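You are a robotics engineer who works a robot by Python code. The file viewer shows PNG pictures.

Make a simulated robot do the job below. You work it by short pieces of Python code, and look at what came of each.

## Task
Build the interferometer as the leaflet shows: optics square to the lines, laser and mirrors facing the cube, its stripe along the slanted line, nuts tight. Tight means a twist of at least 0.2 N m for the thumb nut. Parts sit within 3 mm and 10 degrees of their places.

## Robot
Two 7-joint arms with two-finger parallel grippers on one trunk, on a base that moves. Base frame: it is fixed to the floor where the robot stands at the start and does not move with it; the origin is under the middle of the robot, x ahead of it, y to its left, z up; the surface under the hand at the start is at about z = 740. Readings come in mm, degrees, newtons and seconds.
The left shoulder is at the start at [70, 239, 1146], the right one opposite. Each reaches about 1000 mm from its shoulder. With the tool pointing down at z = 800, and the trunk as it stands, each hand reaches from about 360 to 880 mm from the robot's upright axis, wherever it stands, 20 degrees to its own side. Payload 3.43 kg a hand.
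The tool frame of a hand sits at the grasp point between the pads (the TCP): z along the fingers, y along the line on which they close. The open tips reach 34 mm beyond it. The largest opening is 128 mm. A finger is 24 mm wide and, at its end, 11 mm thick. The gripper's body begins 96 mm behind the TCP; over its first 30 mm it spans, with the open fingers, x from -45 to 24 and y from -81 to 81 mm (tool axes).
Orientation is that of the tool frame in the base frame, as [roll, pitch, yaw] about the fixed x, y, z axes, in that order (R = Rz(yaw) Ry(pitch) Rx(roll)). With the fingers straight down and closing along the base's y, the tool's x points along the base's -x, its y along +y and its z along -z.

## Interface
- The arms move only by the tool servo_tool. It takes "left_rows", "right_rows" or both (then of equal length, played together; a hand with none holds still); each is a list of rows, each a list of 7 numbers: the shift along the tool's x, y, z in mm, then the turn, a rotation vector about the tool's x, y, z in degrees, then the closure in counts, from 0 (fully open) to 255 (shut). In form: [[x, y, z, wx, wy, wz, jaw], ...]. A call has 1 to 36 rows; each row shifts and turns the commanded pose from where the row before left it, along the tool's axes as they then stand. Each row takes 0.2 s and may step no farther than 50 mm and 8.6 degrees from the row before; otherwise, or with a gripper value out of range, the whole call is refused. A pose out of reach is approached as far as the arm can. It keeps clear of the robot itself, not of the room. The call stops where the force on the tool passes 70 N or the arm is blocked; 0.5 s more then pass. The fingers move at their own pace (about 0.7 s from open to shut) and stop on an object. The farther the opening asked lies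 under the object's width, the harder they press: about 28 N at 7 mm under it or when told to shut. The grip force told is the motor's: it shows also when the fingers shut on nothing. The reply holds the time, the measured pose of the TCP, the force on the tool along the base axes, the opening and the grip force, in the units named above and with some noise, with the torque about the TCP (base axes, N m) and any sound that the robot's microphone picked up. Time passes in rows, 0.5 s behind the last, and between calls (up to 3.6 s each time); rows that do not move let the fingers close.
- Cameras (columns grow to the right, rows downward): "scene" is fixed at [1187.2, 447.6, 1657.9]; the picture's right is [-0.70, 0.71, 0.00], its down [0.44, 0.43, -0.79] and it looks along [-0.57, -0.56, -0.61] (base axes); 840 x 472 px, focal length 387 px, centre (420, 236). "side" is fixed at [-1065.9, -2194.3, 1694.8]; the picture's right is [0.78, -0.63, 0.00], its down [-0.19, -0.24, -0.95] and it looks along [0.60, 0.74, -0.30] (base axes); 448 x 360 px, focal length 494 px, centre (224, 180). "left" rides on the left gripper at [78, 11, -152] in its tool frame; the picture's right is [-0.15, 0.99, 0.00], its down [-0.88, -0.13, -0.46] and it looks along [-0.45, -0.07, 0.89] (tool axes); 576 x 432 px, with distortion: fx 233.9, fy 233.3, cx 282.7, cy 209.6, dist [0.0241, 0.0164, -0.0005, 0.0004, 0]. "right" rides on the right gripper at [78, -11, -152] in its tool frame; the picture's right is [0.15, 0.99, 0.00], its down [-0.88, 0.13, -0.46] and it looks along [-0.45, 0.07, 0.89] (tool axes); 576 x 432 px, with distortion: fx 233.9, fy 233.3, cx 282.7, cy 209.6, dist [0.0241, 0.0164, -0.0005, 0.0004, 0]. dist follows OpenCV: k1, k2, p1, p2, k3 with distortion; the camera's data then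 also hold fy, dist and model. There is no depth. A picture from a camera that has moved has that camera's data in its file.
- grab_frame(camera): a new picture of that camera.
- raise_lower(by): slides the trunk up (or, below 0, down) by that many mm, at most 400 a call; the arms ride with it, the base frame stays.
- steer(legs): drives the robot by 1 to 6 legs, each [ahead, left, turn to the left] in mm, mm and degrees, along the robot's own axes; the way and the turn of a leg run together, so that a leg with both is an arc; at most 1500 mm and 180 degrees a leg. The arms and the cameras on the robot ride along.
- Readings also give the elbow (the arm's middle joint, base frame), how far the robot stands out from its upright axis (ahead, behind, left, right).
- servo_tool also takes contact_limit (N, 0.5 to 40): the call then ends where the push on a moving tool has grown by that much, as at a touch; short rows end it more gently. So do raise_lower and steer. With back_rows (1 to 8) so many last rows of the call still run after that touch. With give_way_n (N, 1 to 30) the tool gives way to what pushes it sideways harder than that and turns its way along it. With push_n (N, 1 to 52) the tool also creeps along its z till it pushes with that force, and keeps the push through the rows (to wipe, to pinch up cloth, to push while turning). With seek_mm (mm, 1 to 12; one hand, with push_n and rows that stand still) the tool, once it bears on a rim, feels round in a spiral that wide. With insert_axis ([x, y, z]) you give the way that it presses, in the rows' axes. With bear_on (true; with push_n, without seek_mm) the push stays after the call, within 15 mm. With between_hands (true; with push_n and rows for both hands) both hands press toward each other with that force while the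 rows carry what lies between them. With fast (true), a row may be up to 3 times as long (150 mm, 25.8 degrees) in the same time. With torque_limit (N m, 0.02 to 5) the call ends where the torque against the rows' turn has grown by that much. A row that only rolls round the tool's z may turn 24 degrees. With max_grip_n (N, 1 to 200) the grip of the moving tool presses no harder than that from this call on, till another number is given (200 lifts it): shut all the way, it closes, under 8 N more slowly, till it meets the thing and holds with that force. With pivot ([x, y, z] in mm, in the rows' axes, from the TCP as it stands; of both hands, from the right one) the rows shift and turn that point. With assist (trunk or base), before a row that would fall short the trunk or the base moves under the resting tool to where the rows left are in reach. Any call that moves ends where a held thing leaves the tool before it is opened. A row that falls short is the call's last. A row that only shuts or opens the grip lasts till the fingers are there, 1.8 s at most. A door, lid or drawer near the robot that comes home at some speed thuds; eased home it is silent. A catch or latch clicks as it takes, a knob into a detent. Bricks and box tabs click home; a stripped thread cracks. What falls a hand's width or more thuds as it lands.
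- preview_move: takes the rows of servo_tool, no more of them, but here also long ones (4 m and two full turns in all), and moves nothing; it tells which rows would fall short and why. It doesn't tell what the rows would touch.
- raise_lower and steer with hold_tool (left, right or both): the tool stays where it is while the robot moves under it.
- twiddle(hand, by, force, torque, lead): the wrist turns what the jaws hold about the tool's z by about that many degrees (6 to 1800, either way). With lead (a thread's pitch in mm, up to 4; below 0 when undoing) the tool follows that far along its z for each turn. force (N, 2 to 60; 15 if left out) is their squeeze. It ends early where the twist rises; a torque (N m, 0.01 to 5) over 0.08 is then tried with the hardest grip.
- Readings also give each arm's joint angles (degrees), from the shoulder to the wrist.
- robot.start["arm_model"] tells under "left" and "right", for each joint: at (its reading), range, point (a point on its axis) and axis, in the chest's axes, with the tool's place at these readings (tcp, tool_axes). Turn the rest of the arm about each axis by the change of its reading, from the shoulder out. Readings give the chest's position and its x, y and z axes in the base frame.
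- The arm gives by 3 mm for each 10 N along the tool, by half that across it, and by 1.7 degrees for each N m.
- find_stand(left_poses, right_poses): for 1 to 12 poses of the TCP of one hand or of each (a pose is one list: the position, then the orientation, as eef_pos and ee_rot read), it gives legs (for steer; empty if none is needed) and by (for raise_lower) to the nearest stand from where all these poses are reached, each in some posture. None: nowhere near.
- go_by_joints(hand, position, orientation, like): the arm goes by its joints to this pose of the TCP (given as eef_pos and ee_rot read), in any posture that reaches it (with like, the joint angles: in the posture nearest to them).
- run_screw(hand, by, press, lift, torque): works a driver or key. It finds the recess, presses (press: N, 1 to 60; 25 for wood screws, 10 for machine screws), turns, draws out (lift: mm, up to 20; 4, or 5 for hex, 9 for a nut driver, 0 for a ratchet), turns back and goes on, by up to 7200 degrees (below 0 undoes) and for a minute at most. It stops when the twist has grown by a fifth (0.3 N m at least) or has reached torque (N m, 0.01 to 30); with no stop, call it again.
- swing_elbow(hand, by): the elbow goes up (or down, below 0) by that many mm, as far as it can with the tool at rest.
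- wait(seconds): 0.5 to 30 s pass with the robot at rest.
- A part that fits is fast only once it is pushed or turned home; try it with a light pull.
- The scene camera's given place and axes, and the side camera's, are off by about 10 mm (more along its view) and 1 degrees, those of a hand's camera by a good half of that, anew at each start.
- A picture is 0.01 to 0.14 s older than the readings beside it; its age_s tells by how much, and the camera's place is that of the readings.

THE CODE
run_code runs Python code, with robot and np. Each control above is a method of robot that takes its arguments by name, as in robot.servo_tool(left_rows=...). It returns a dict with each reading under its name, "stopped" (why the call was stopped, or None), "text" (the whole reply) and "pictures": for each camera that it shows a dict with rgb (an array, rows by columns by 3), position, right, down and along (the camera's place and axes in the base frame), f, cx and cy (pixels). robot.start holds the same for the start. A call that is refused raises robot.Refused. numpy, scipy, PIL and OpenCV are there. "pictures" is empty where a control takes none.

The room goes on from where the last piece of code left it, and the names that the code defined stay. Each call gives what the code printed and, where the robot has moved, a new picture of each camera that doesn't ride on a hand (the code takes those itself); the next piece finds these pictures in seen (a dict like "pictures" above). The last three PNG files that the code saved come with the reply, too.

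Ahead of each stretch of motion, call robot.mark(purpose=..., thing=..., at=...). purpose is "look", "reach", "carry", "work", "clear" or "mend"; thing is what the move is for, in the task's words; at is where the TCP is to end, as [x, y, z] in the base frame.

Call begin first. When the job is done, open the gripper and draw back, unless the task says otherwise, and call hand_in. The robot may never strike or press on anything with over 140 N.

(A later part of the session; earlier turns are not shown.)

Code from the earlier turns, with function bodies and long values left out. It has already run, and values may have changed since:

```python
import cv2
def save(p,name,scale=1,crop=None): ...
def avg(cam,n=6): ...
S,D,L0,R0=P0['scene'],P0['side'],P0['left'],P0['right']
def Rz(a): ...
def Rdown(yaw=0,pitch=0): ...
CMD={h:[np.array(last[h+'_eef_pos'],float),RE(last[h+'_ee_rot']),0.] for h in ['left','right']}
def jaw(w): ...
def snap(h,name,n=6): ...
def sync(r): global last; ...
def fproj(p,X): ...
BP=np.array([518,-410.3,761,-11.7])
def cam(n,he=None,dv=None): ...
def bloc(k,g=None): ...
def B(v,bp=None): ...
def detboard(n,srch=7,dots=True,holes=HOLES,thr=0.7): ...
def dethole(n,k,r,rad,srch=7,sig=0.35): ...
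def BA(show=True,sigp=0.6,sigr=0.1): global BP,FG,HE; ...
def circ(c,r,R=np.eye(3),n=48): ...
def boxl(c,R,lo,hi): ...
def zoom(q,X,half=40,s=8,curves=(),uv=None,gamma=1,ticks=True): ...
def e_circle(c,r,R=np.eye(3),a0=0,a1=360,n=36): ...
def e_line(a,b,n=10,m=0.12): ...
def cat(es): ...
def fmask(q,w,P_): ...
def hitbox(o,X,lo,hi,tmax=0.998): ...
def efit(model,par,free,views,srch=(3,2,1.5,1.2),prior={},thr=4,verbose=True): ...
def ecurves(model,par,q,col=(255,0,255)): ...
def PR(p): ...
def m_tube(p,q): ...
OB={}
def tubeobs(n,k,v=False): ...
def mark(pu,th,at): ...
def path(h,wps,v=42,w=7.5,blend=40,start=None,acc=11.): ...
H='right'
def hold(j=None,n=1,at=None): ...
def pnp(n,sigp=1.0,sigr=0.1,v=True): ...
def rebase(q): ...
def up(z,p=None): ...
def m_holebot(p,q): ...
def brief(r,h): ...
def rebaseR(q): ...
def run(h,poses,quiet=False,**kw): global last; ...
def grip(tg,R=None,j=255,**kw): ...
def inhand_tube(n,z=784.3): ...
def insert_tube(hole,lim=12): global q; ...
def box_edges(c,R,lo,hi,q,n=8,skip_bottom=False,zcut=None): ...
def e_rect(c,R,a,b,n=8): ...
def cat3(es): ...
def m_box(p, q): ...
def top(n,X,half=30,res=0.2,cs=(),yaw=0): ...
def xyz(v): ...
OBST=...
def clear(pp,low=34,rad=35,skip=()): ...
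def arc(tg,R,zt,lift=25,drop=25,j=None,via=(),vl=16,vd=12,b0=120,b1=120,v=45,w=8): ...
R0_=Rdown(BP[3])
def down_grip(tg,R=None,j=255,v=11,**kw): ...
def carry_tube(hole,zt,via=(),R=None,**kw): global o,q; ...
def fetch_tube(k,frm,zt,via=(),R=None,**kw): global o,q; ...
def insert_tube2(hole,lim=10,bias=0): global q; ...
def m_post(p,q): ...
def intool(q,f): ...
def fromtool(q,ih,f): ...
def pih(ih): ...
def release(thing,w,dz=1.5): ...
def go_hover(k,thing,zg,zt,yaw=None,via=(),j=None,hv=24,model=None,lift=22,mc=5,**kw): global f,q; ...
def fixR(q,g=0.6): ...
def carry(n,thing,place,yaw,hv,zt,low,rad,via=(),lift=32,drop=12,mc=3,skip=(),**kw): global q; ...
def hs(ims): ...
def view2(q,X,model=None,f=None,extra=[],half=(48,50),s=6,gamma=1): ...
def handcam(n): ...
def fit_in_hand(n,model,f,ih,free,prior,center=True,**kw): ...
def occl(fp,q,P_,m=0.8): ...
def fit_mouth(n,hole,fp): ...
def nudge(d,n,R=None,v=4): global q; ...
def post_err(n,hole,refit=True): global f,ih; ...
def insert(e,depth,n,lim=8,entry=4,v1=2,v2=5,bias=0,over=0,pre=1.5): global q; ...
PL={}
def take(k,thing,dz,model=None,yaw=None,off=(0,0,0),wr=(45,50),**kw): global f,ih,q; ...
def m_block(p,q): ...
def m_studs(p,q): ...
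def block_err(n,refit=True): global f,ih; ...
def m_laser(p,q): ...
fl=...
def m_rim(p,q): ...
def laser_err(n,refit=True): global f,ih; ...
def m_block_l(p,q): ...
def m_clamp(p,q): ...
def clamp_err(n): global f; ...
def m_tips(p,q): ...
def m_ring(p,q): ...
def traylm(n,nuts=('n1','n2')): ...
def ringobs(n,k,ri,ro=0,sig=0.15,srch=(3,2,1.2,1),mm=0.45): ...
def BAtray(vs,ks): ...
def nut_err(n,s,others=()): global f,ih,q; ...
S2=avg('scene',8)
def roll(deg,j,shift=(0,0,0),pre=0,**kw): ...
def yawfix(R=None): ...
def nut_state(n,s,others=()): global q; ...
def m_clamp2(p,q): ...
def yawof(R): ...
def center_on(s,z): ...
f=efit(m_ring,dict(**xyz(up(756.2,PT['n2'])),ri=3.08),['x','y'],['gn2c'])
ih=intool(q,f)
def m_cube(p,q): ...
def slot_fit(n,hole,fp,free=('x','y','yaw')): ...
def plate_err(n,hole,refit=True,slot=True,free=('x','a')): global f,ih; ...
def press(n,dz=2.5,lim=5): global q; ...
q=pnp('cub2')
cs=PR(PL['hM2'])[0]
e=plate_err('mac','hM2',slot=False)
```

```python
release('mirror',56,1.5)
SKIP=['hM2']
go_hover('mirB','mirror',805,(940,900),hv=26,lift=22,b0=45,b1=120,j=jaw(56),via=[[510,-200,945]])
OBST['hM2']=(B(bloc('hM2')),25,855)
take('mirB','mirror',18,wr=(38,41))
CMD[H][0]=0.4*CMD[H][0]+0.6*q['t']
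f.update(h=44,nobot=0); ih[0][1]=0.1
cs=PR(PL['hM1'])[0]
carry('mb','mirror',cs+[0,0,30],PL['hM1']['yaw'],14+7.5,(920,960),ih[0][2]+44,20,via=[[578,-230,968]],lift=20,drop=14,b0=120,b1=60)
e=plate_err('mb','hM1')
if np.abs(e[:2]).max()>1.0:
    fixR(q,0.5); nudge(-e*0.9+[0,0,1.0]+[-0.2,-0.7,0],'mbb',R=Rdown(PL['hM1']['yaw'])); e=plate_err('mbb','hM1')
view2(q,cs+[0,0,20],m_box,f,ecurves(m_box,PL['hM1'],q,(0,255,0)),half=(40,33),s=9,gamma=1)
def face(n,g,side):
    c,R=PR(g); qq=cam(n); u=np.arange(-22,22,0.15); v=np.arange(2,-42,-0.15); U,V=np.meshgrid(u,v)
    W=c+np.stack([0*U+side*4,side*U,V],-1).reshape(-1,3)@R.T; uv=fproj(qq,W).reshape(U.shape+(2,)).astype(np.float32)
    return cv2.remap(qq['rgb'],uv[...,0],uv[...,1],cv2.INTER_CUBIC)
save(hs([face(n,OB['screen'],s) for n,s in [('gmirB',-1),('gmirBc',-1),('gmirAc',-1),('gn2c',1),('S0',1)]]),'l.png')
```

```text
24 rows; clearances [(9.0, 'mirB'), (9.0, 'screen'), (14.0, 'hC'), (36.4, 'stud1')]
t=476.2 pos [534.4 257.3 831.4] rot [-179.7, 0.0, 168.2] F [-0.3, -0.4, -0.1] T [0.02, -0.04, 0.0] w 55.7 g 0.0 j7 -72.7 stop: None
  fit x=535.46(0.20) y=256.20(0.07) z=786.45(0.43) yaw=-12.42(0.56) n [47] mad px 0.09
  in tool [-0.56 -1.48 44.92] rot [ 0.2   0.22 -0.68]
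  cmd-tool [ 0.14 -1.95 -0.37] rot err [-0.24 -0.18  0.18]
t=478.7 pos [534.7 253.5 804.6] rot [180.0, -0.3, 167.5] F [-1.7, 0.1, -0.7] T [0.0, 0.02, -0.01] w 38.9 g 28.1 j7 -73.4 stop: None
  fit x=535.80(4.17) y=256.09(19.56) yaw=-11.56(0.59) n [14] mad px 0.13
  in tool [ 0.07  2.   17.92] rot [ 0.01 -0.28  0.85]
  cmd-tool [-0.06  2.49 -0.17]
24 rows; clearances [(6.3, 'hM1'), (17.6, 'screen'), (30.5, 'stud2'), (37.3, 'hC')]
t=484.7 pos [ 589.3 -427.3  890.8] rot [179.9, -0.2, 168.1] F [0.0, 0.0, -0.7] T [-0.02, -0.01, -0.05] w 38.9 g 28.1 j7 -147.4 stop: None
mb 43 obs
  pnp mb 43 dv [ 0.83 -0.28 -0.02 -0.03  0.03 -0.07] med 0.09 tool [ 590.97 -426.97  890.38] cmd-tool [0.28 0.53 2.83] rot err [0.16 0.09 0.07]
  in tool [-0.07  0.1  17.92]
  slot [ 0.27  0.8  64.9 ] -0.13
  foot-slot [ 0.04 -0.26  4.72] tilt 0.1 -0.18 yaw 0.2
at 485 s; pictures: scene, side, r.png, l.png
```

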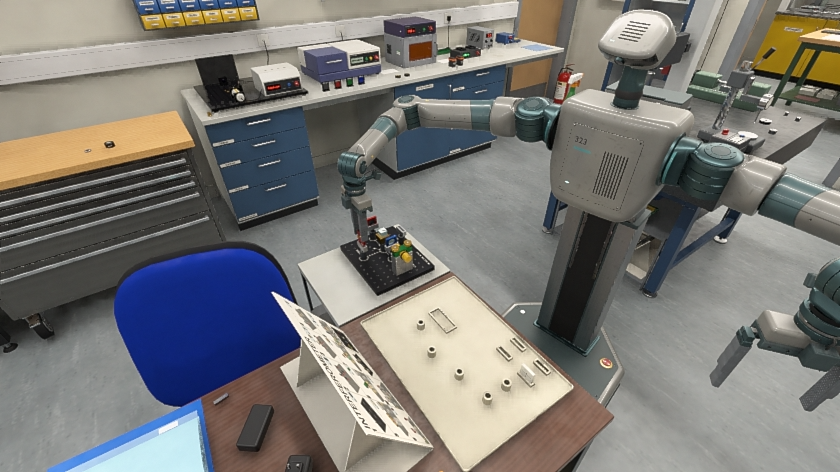

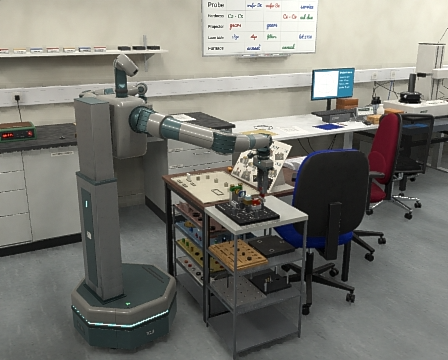

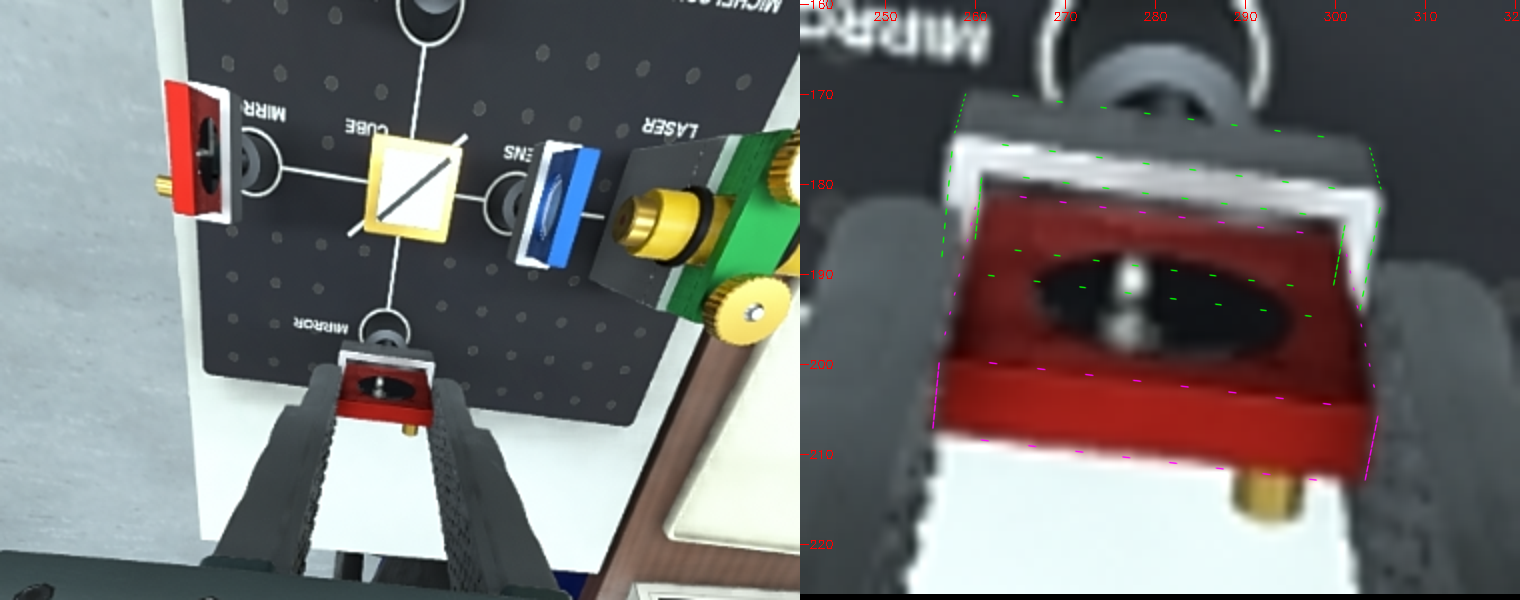

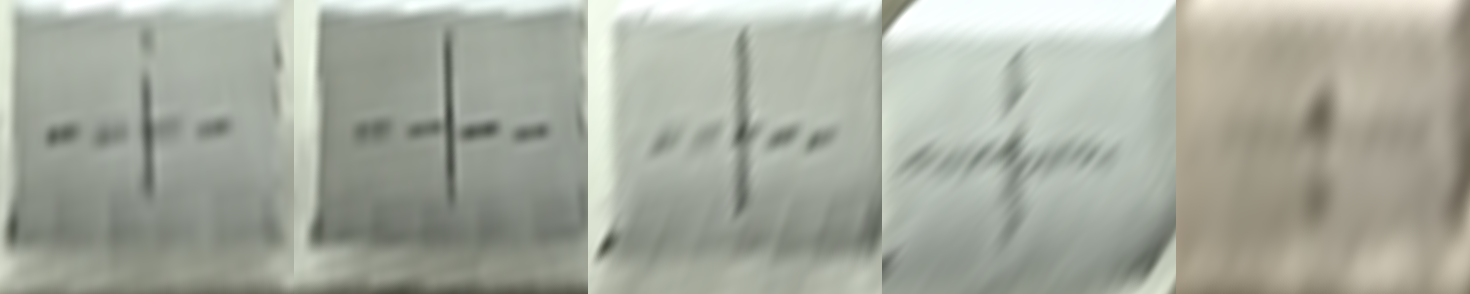

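```python
d,r=insert(e,16.5,'mbc',lim=5,v1=1.2,v2=2.5,entry=2.5,pre=1.2,bias=np.array([-0.2,-0.55,0]))
e=plate_err('mbc','hM1',slot=False); g=slot_fit('mbc','hM1',f)
```

```text
t=487.3 pos [ 589.8 -427.5  871.2] rot [179.8, -0.1, 168.1] F [0.6, 0.5, 2.8] T [-0.03, -0.01, 0.0] w 38.9 g 27.8 j7 -147.6 stop: None
mbc 41 obs
  pnp mbc 41 dv [-1.06 -0.07 -0.79 -0.03  0.04  0.02] med 0.09 tool [ 589.93 -427.87  870.89] cmd-tool [ 0.8   0.62 -1.73] rot err [ 0.18 -0.04  0.09]
  now at [ -1.    -1.17 -14.77]
  in tool [-0.01  0.1  17.92]
  foot-slot [ -0.92  -1.13 -14.77] tilt 0.12 -0.31 yaw 0.23
  slot [-0.52  0.13 64.9 ] 0.14
at 487 s; pictures: scene, side
```

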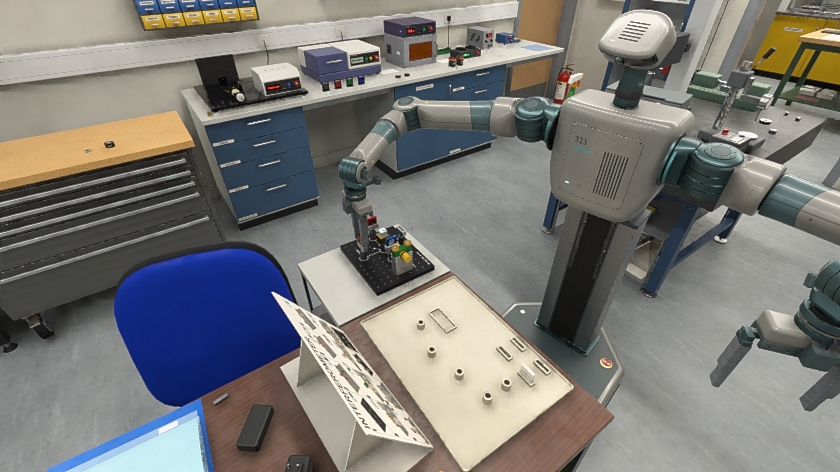

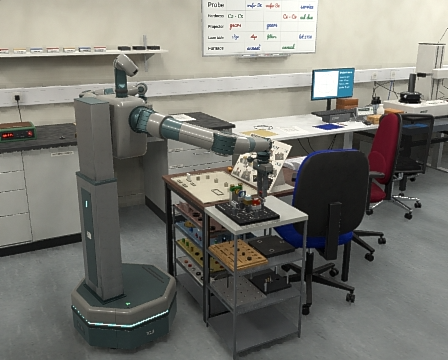

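```python
release('mirror',56,1.2)
SKIP=['hM1']
go_hover('screen','screen',805,(938,900),hv=26,lift=22,b0=50,b1=120,j=jaw(56),via=[[592,-200,940]])
OBST['hM1']=(B(bloc('hM1')),25,855)
assert np.abs(intool(q,f)[0][:2]).max()<4.5 and abs(f['z']-786.7)<2.5
take('screen','screen',18,wr=(38,41))
CMD[H][0]=0.4*CMD[H][0]+0.6*q['t']
f.update(h=44,nobot=0); ih[0][1]=0.1
cs=PR(PL['hS'])[0]
carry('sc','screen',cs+[0,0,30],PL['hS']['yaw'],14+8,(920,945),ih[0][2]+44,20,via=[[472,-230,955]],lift=20,drop=14,b0=120,b1=70)
e=plate_err('sc','hS')
view2(q,cs+[0,0,20],m_box,f,ecurves(m_box,PL['hS'],q,(0,255,0)),half=(40,33),s=9,gamma=1)
```

```text
23 rows; clearances [(9.0, 'screen'), (11.4, 'hC'), (31.5, 'hL'), (32.3, 'stud2')]
t=493.5 pos [595.1 245.3 834.1] rot [179.9, -0.1, 168.1] F [0.5, -0.3, 0.0] T [-0.02, 0.01, 0.03] w 55.9 g 0.1 j7 -82.4 stop: None
  fit x=593.14(0.19) y=244.01(0.08) z=786.53(0.44) yaw=-11.59(0.57) n [47] mad px 0.20
  in tool [ 1.62 -3.89 46.51] rot [-0.07 -0.12  0.25]
  cmd-tool [-1.86 -3.44 -2.04] rot err [0.09 0.11 0.21]
t=495.8 pos [592.4 240.5 804.3] rot [-179.8, -0.2, 168.1] F [0.0, 0.7, 0.4] T [-0.04, 0.04, -0.01] w 38.8 g 28.2 j7 -83.1 stop: None
  fit x=593.96(0.11) y=245.40(0.12) yaw=-11.80(0.69) n [27] mad px 0.24
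  in tool [-0.11  4.22 16.72] rot [ 0.17 -0.25  0.06]
  cmd-tool [0.07 3.08 1.1 ]
23 rows; clearances [(6.8, 'hS'), (31.4, 'hC'), (33.2, 'stud1'), (35.1, 'block')]
t=501.3 pos [ 431.  -396.1  891.2] rot [180.0, 0.1, 168.3] F [-0.9, 0.4, -0.7] T [0.03, 0.01, 0.03] w 38.8 g 27.9 j7 -136.2 stop: None
sc 17 obs
  pnp sc 17 dv [-1.37 -0.69  0.4   0.01  0.03 -0.07] med 0.12 tool [ 433.3  -395.96  890.38] cmd-tool [2.42 1.82 2.16] rot err [-0.02 -0.03 -0.28]
  in tool [-0.3   0.1  16.72]
  slot [-0.73 -0.17 64.9 ] 0.12
  foot-slot [-1.8  -1.8   5.92] tilt -0.07 -0.27 yaw -0.01
at 501 s; pictures: scene, side, r.png
```

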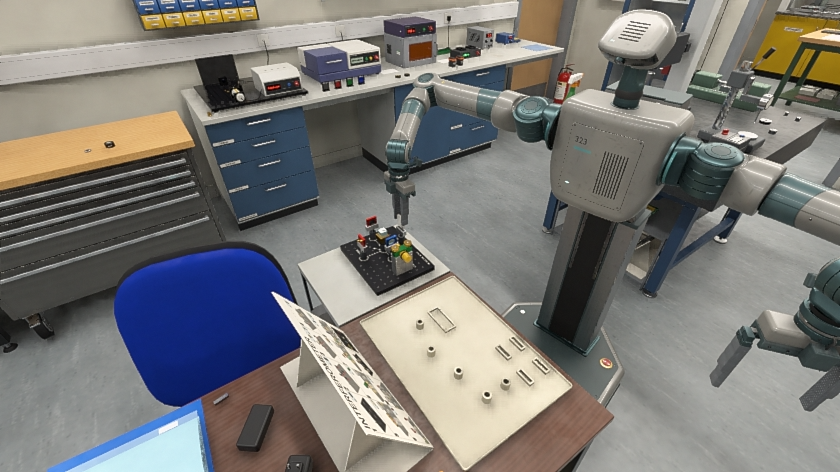

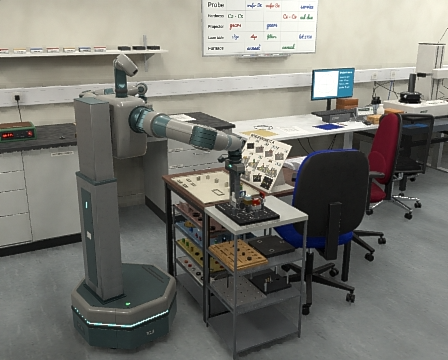

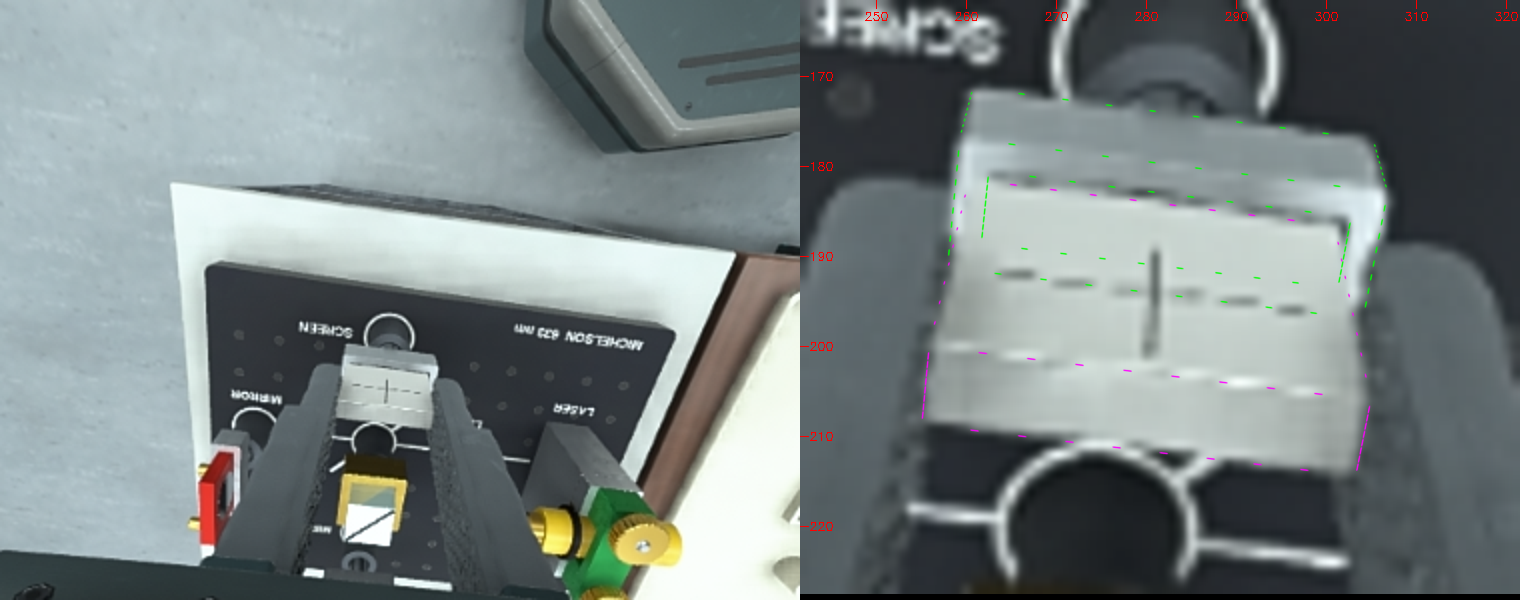

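```python
nudge(-e*0.95+[0,0,1.0]+[-0.1,-0.6,0],'scb'); e=plate_err('scb','hS')
assert np.abs(e[:2]).max()<1.8 and e[2]>0
d,r=insert(e*[0.7,0.7,1],16.8,'scc',lim=5,v1=1.2,v2=2.5,entry=2.5,pre=1.2)
e=plate_err('scc','hS',slot=False); g=slot_fit('scc','hS',f)
```

```text
scb 18 obs
  pnp scb 18 dv [ 0.62  0.51 -0.18  0.03  0.   -0.02] med 0.11 tool [ 434.6  -393.51  886.41] cmd-tool [ 0.32 -1.34 -0.66] rot err [-0.04  0.01 -0.26]
  F [0.2, 0.1, 0.4]
  in tool [-0.22  0.1  16.72]
  slot [-0.49 -0.18 64.9 ] 0.13
  foot-slot [-0.68  0.74  1.96] tilt -0.09 -0.23 yaw 0.11
t=505.1 pos [ 434.8 -395.4  870.6] rot [180.0, 0.2, 168.3] F [-0.1, 0.0, 0.8] T [-0.01, -0.04, -0.01] w 38.8 g 28.5 j7 -135.7 stop: stopped in row 11 (right hand): the force on the tool changed by as much as was asked; the comm
scc 18 obs
  pnp scc 18 dv [ 0.12 -0.85  0.   -0.03  0.01  0.  ] med 0.10 tool [ 435.77 -395.75  870.12] cmd-tool [-0.97  0.35  0.48] rot err [ 0.02 -0.01 -0.29]
  now at [  0.69  -1.72 -14.33]
  in tool [-0.24  0.1  16.72]
  foot-slot [  0.53  -1.45 -14.33] tilt -0.04 -0.25 yaw 0.09
  slot [-0.5  -0.89 64.9 ] -0.02
at 505 s; pictures: scene, side
```

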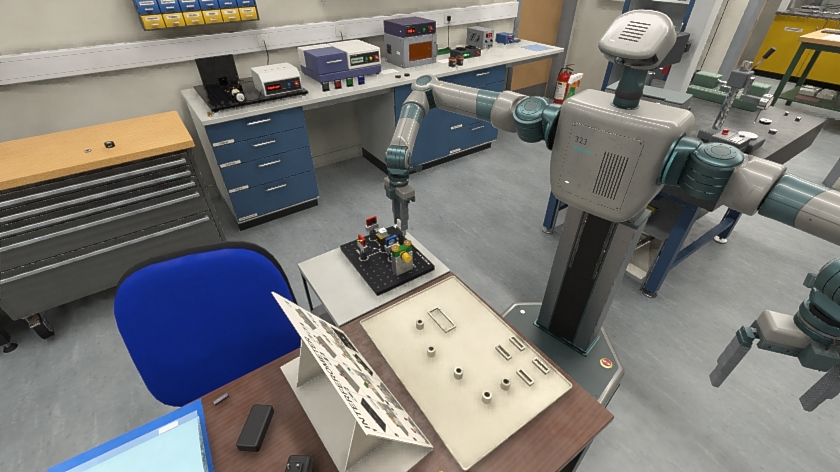

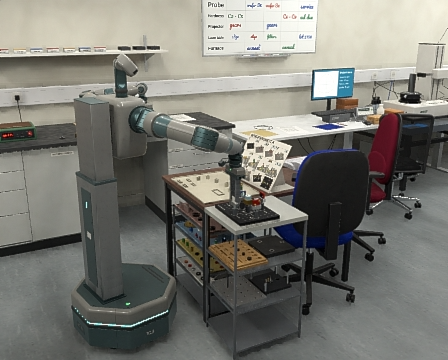

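```python
release('screen',58,0.3)
tg=np.array([555,-400,1025.]); mark('clear','interferometer',tg)
pp=path(H,[(up(897),None,None,16),(up(960),),(tg,R0_,0)],blend=[0,40]); r=run(H,pp)
snap(H,'fin',12); detboard('fin',4,holes=[]); q=pnp('fin')
for k in ['s1','s2']: ringobs('fin',k,2.03,sig=0.12,srch=(1.2,1,1),mm=0.1)
q=pnp('fin')
cur=[]
def rep(name,g,nom,yw): print(name,'off',Rz(-BP[3])@(PR(g)[0]-B(nom)),'yaw err',round((g['yaw']-BP[3]-yw+90)%180-90,1))
for name,k,yw,vs in [('lens','hL',-90,['fin','mb','mbc']),('mirror far','hM1',0,['fin']),('mirror right','hM2',-90,['fin','mb','sc']),('screen','hS',0,['fin'])]:
    g=efit(m_box,dict(**xyz(B(bloc(k))+[0,0,94.5]),yaw=BP[3]+yw,a=7.8,b=39.9,h=29,nobot=1),['x','y','yaw']+(['z'] if len(vs)>1 else []),vs,srch=(2,1.5,1.2),verbose=False); rep(name,g,bloc(k)+[0,0,94.5],yw); cur+=ecurves(m_box,g,q)
g=efit(m_box,dict(**xyz(B([0,0,89.6])),yaw=BP[3],a=24.9,b=24.9,h=20,nobot=1),['x','y','z','yaw'],['fin','mb','ma','sc'],srch=(2,1.5,1.2),verbose=False); rep('cube',g,[0,0,89.6],0); cur+=ecurves(m_box,g,q)
S3=avg('scene',10); qs=dict(cam('S0'),rgb=S3['rgb'])
save(zoom(q,B([0,35,80]),(130,80),6),'r.png')
save(hs([zoom(qs,B([0,30,40]),(60,50),7),zoom(dict(D,rgb=avg('side',8)['rgb']),None,(45,35),10,uv=(247,203))]),'s.png')
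a_=S2['rgb'][300:410,410:500].mean(2).astype(np.float32); b_=S3['rgb'][300:410,410:500].mean(2).astype(np.float32); print('tray shift px',cv2.phaseCorrelate(a_,b_))
```

```text
t=508.2 pos [ 554.8 -399.1 1027.1] rot [179.9, 0.0, 167.6] F [0.3, 0.3, 0.5] T [-0.03, 0.06, 0.01] w 127.8 g 0.0 j7 -139.9 stop: None
fin 46 obs
  pnp fin 45 dv [ 0.37 -0.13 -0.45 -0.   -0.02 -0.08] med 0.12 tool [ 556.09 -397.58 1025.63] cmd-tool [-1.09 -2.42 -0.63] rot err [ 0.09 -0.09 -0.27]
  pnp fin 47 dv [ 0.75 -0.11 -0.43 -0.    0.06 -0.09] med 0.11 tool [ 556.48 -397.55 1025.65] cmd-tool [-1.48 -2.45 -0.65] rot err [ 0.08 -0.01 -0.28]
lens off [-0.91 -0.2  -1.21] yaw err -0.1
mirror far off [0.84 0.62 0.  ] yaw err 3.3
mirror right off [ 0.36 -0.71 -0.2 ] yaw err -1.5
screen off [-0.23 -0.46  0.  ] yaw err -0.3
cube off [ 0.37  0.06 -0.94] yaw err -0.3
tray shift px ((-0.665044211594207, -0.7303914836485532), 0.9120228292323925)
at 508 s; pictures: scene, side, r.png, s.png
```

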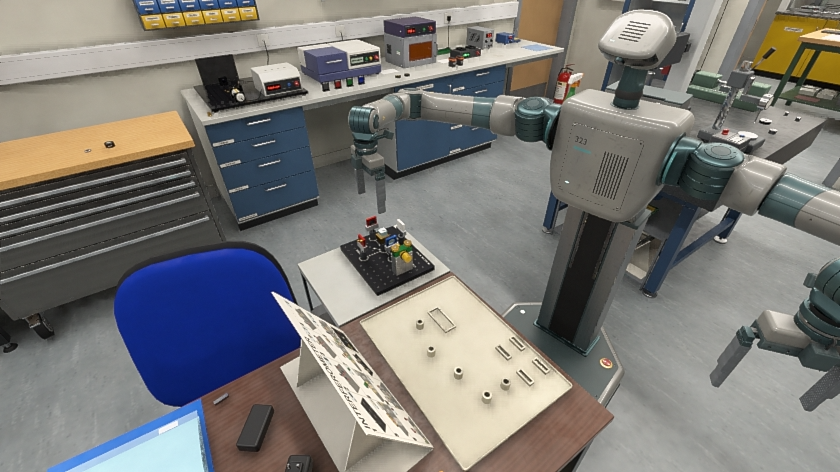

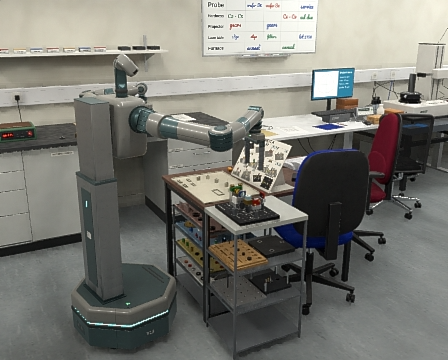

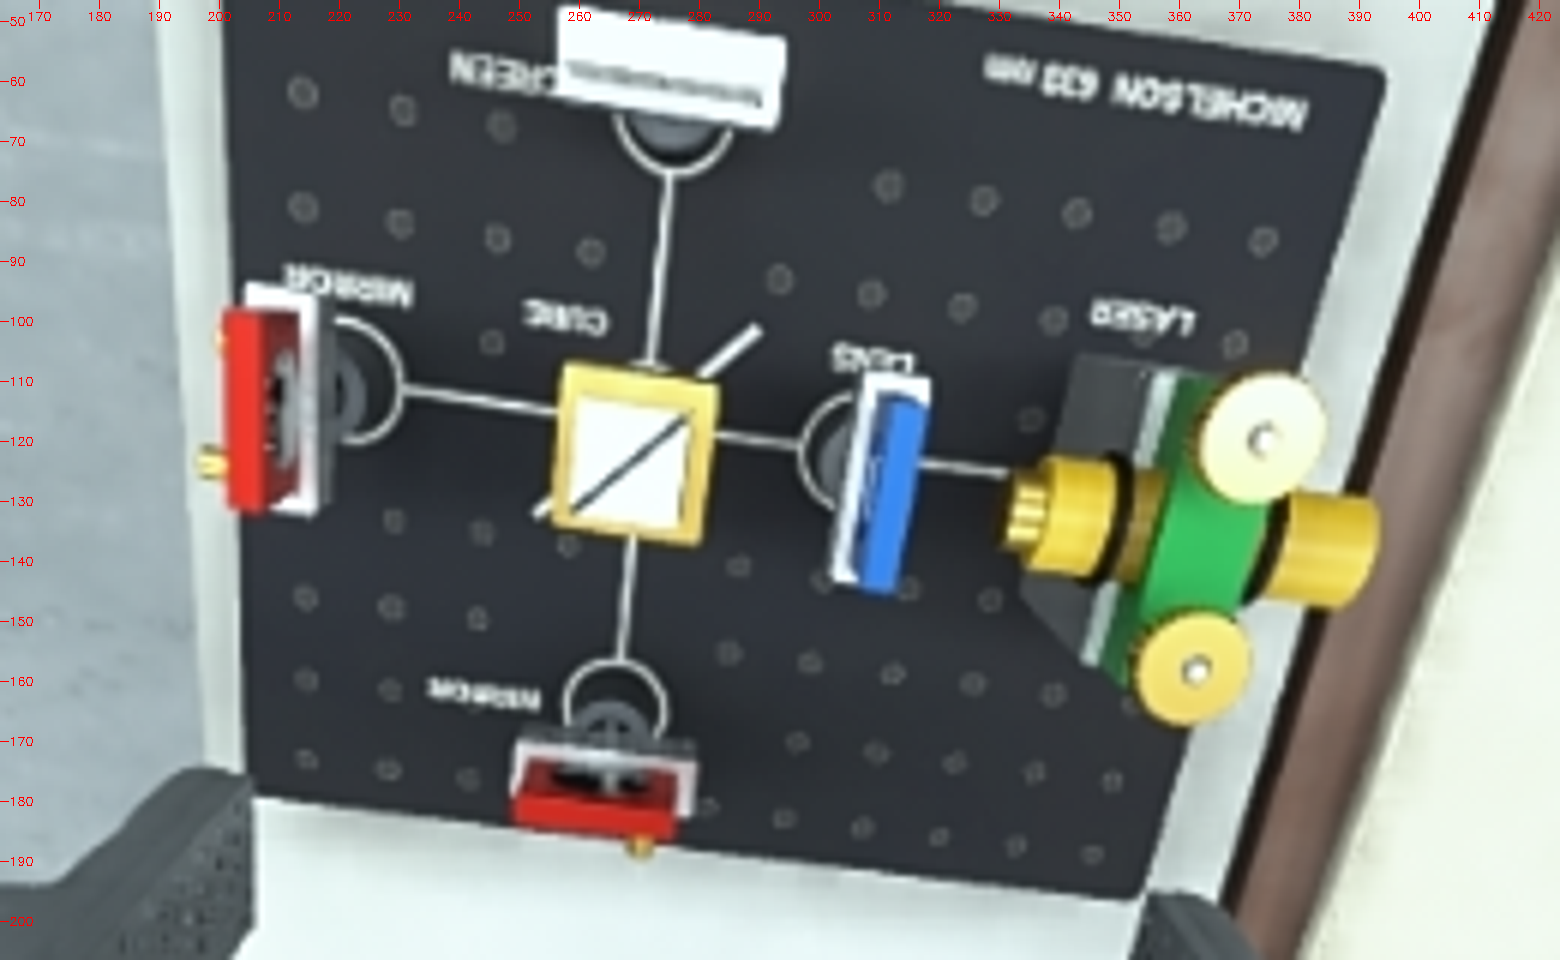

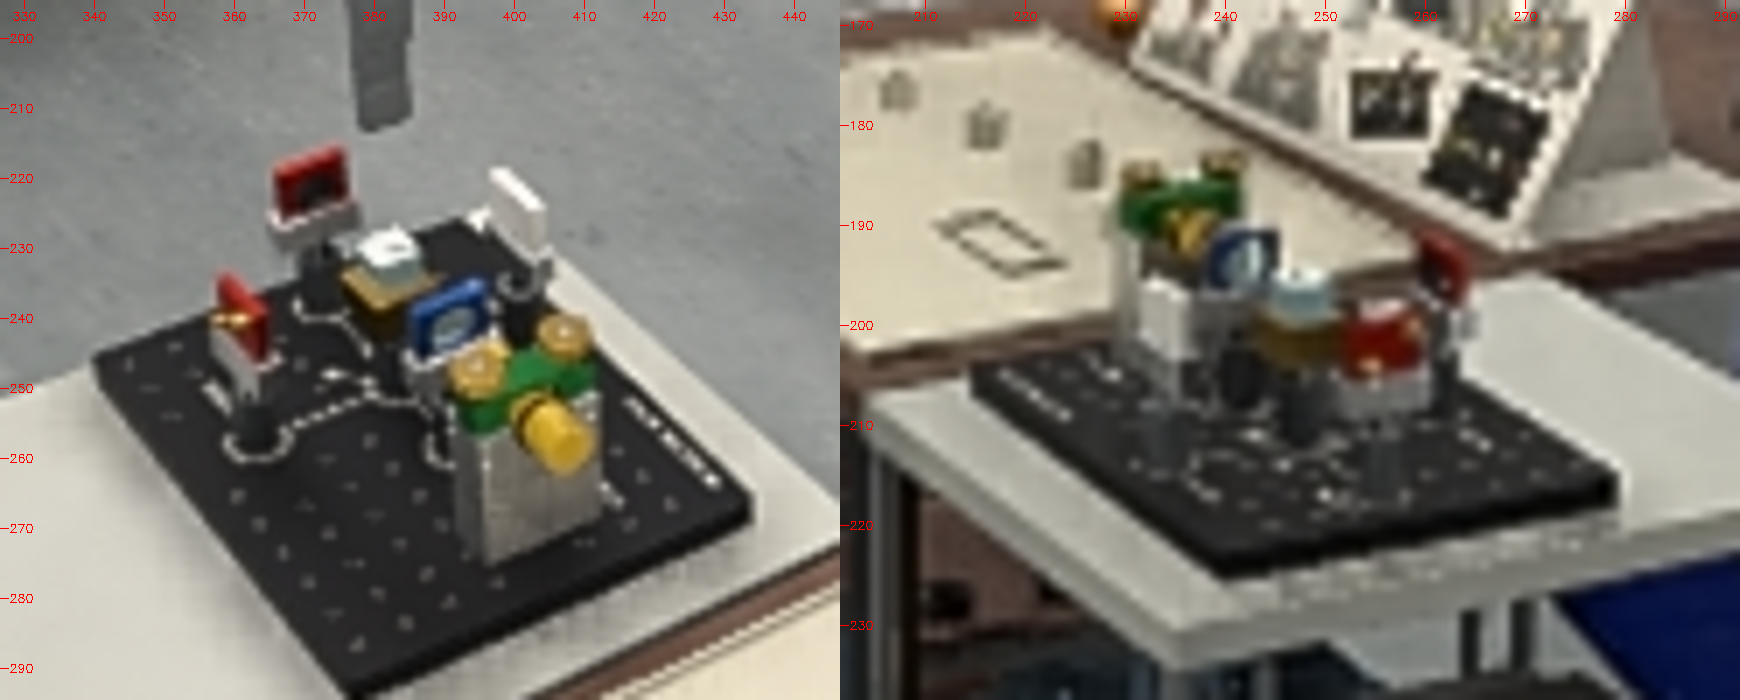

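```python
r=robot.wait(seconds=3); sync(r)
snap(H,'fin2',12); detboard('fin2',4,holes=[]); q=pnp('fin2',v=False)
for name,k,yw in [('lens','hL',-90),('mirror far','hM1',0),('mirror right','hM2',-90),('screen','hS',0)]:
    for n in ['fin','fin2']:
        g=efit(m_box,dict(**xyz(B(bloc(k))+[0,0,94.3]),yaw=BP[3]+yw,a=7.8,b=39.9,h=29,nobot=1),['x','y','yaw'],[n],srch=(2,1.5,1.2),verbose=False); rep(name+' '+n,g,bloc(k)+[0,0,94.3],yw)
def m_l2(p,q):
    P_,T=m_laser(p,q); L=(P_-PR(p)[0])@PR(p)[1]; return P_,T,np.abs(L[:,1])>19
g=efit(m_l2,dict(fl,**xyz(B([0,130,76.8])),yaw=BP[3]),['x','y','yaw'],['fin2'],verbose=False); rep('laser',g,[0,130,76.8],0)
```

```text
fin2 45 obs
lens fin off [-0.77 -0.43  0.  ] yaw err -0.2
lens fin2 off [-1.19 -0.43  0.  ] yaw err -0.4
mirror far fin off [0.94 0.65 0.  ] yaw err 3.7
mirror far fin2 off [0.81 0.8  0.  ] yaw err 2.9
mirror right fin off [ 0.25 -0.83  0.  ] yaw err -0.1
mirror right fin2 off [ 0.1  -0.56  0.  ] yaw err -0.6
screen fin off [-0.28 -0.53  0.  ] yaw err -0.4
screen fin2 off [-0.42 -1.1   0.  ] yaw err 0.3
laser off [-0.27 -0.69  0.  ] yaw err -0.0
at 511 s; pictures: scene, side
```

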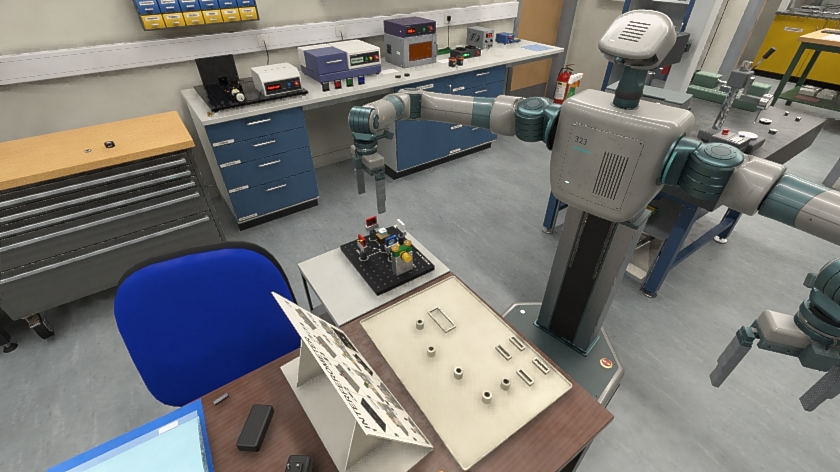

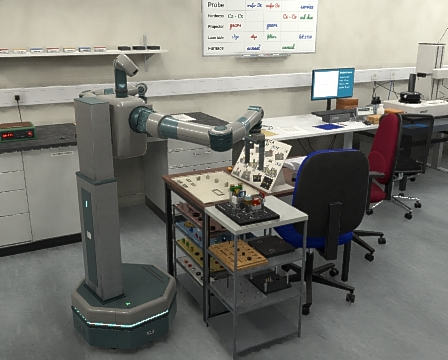

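Request:
hand_in()

```text
Handed in.
```

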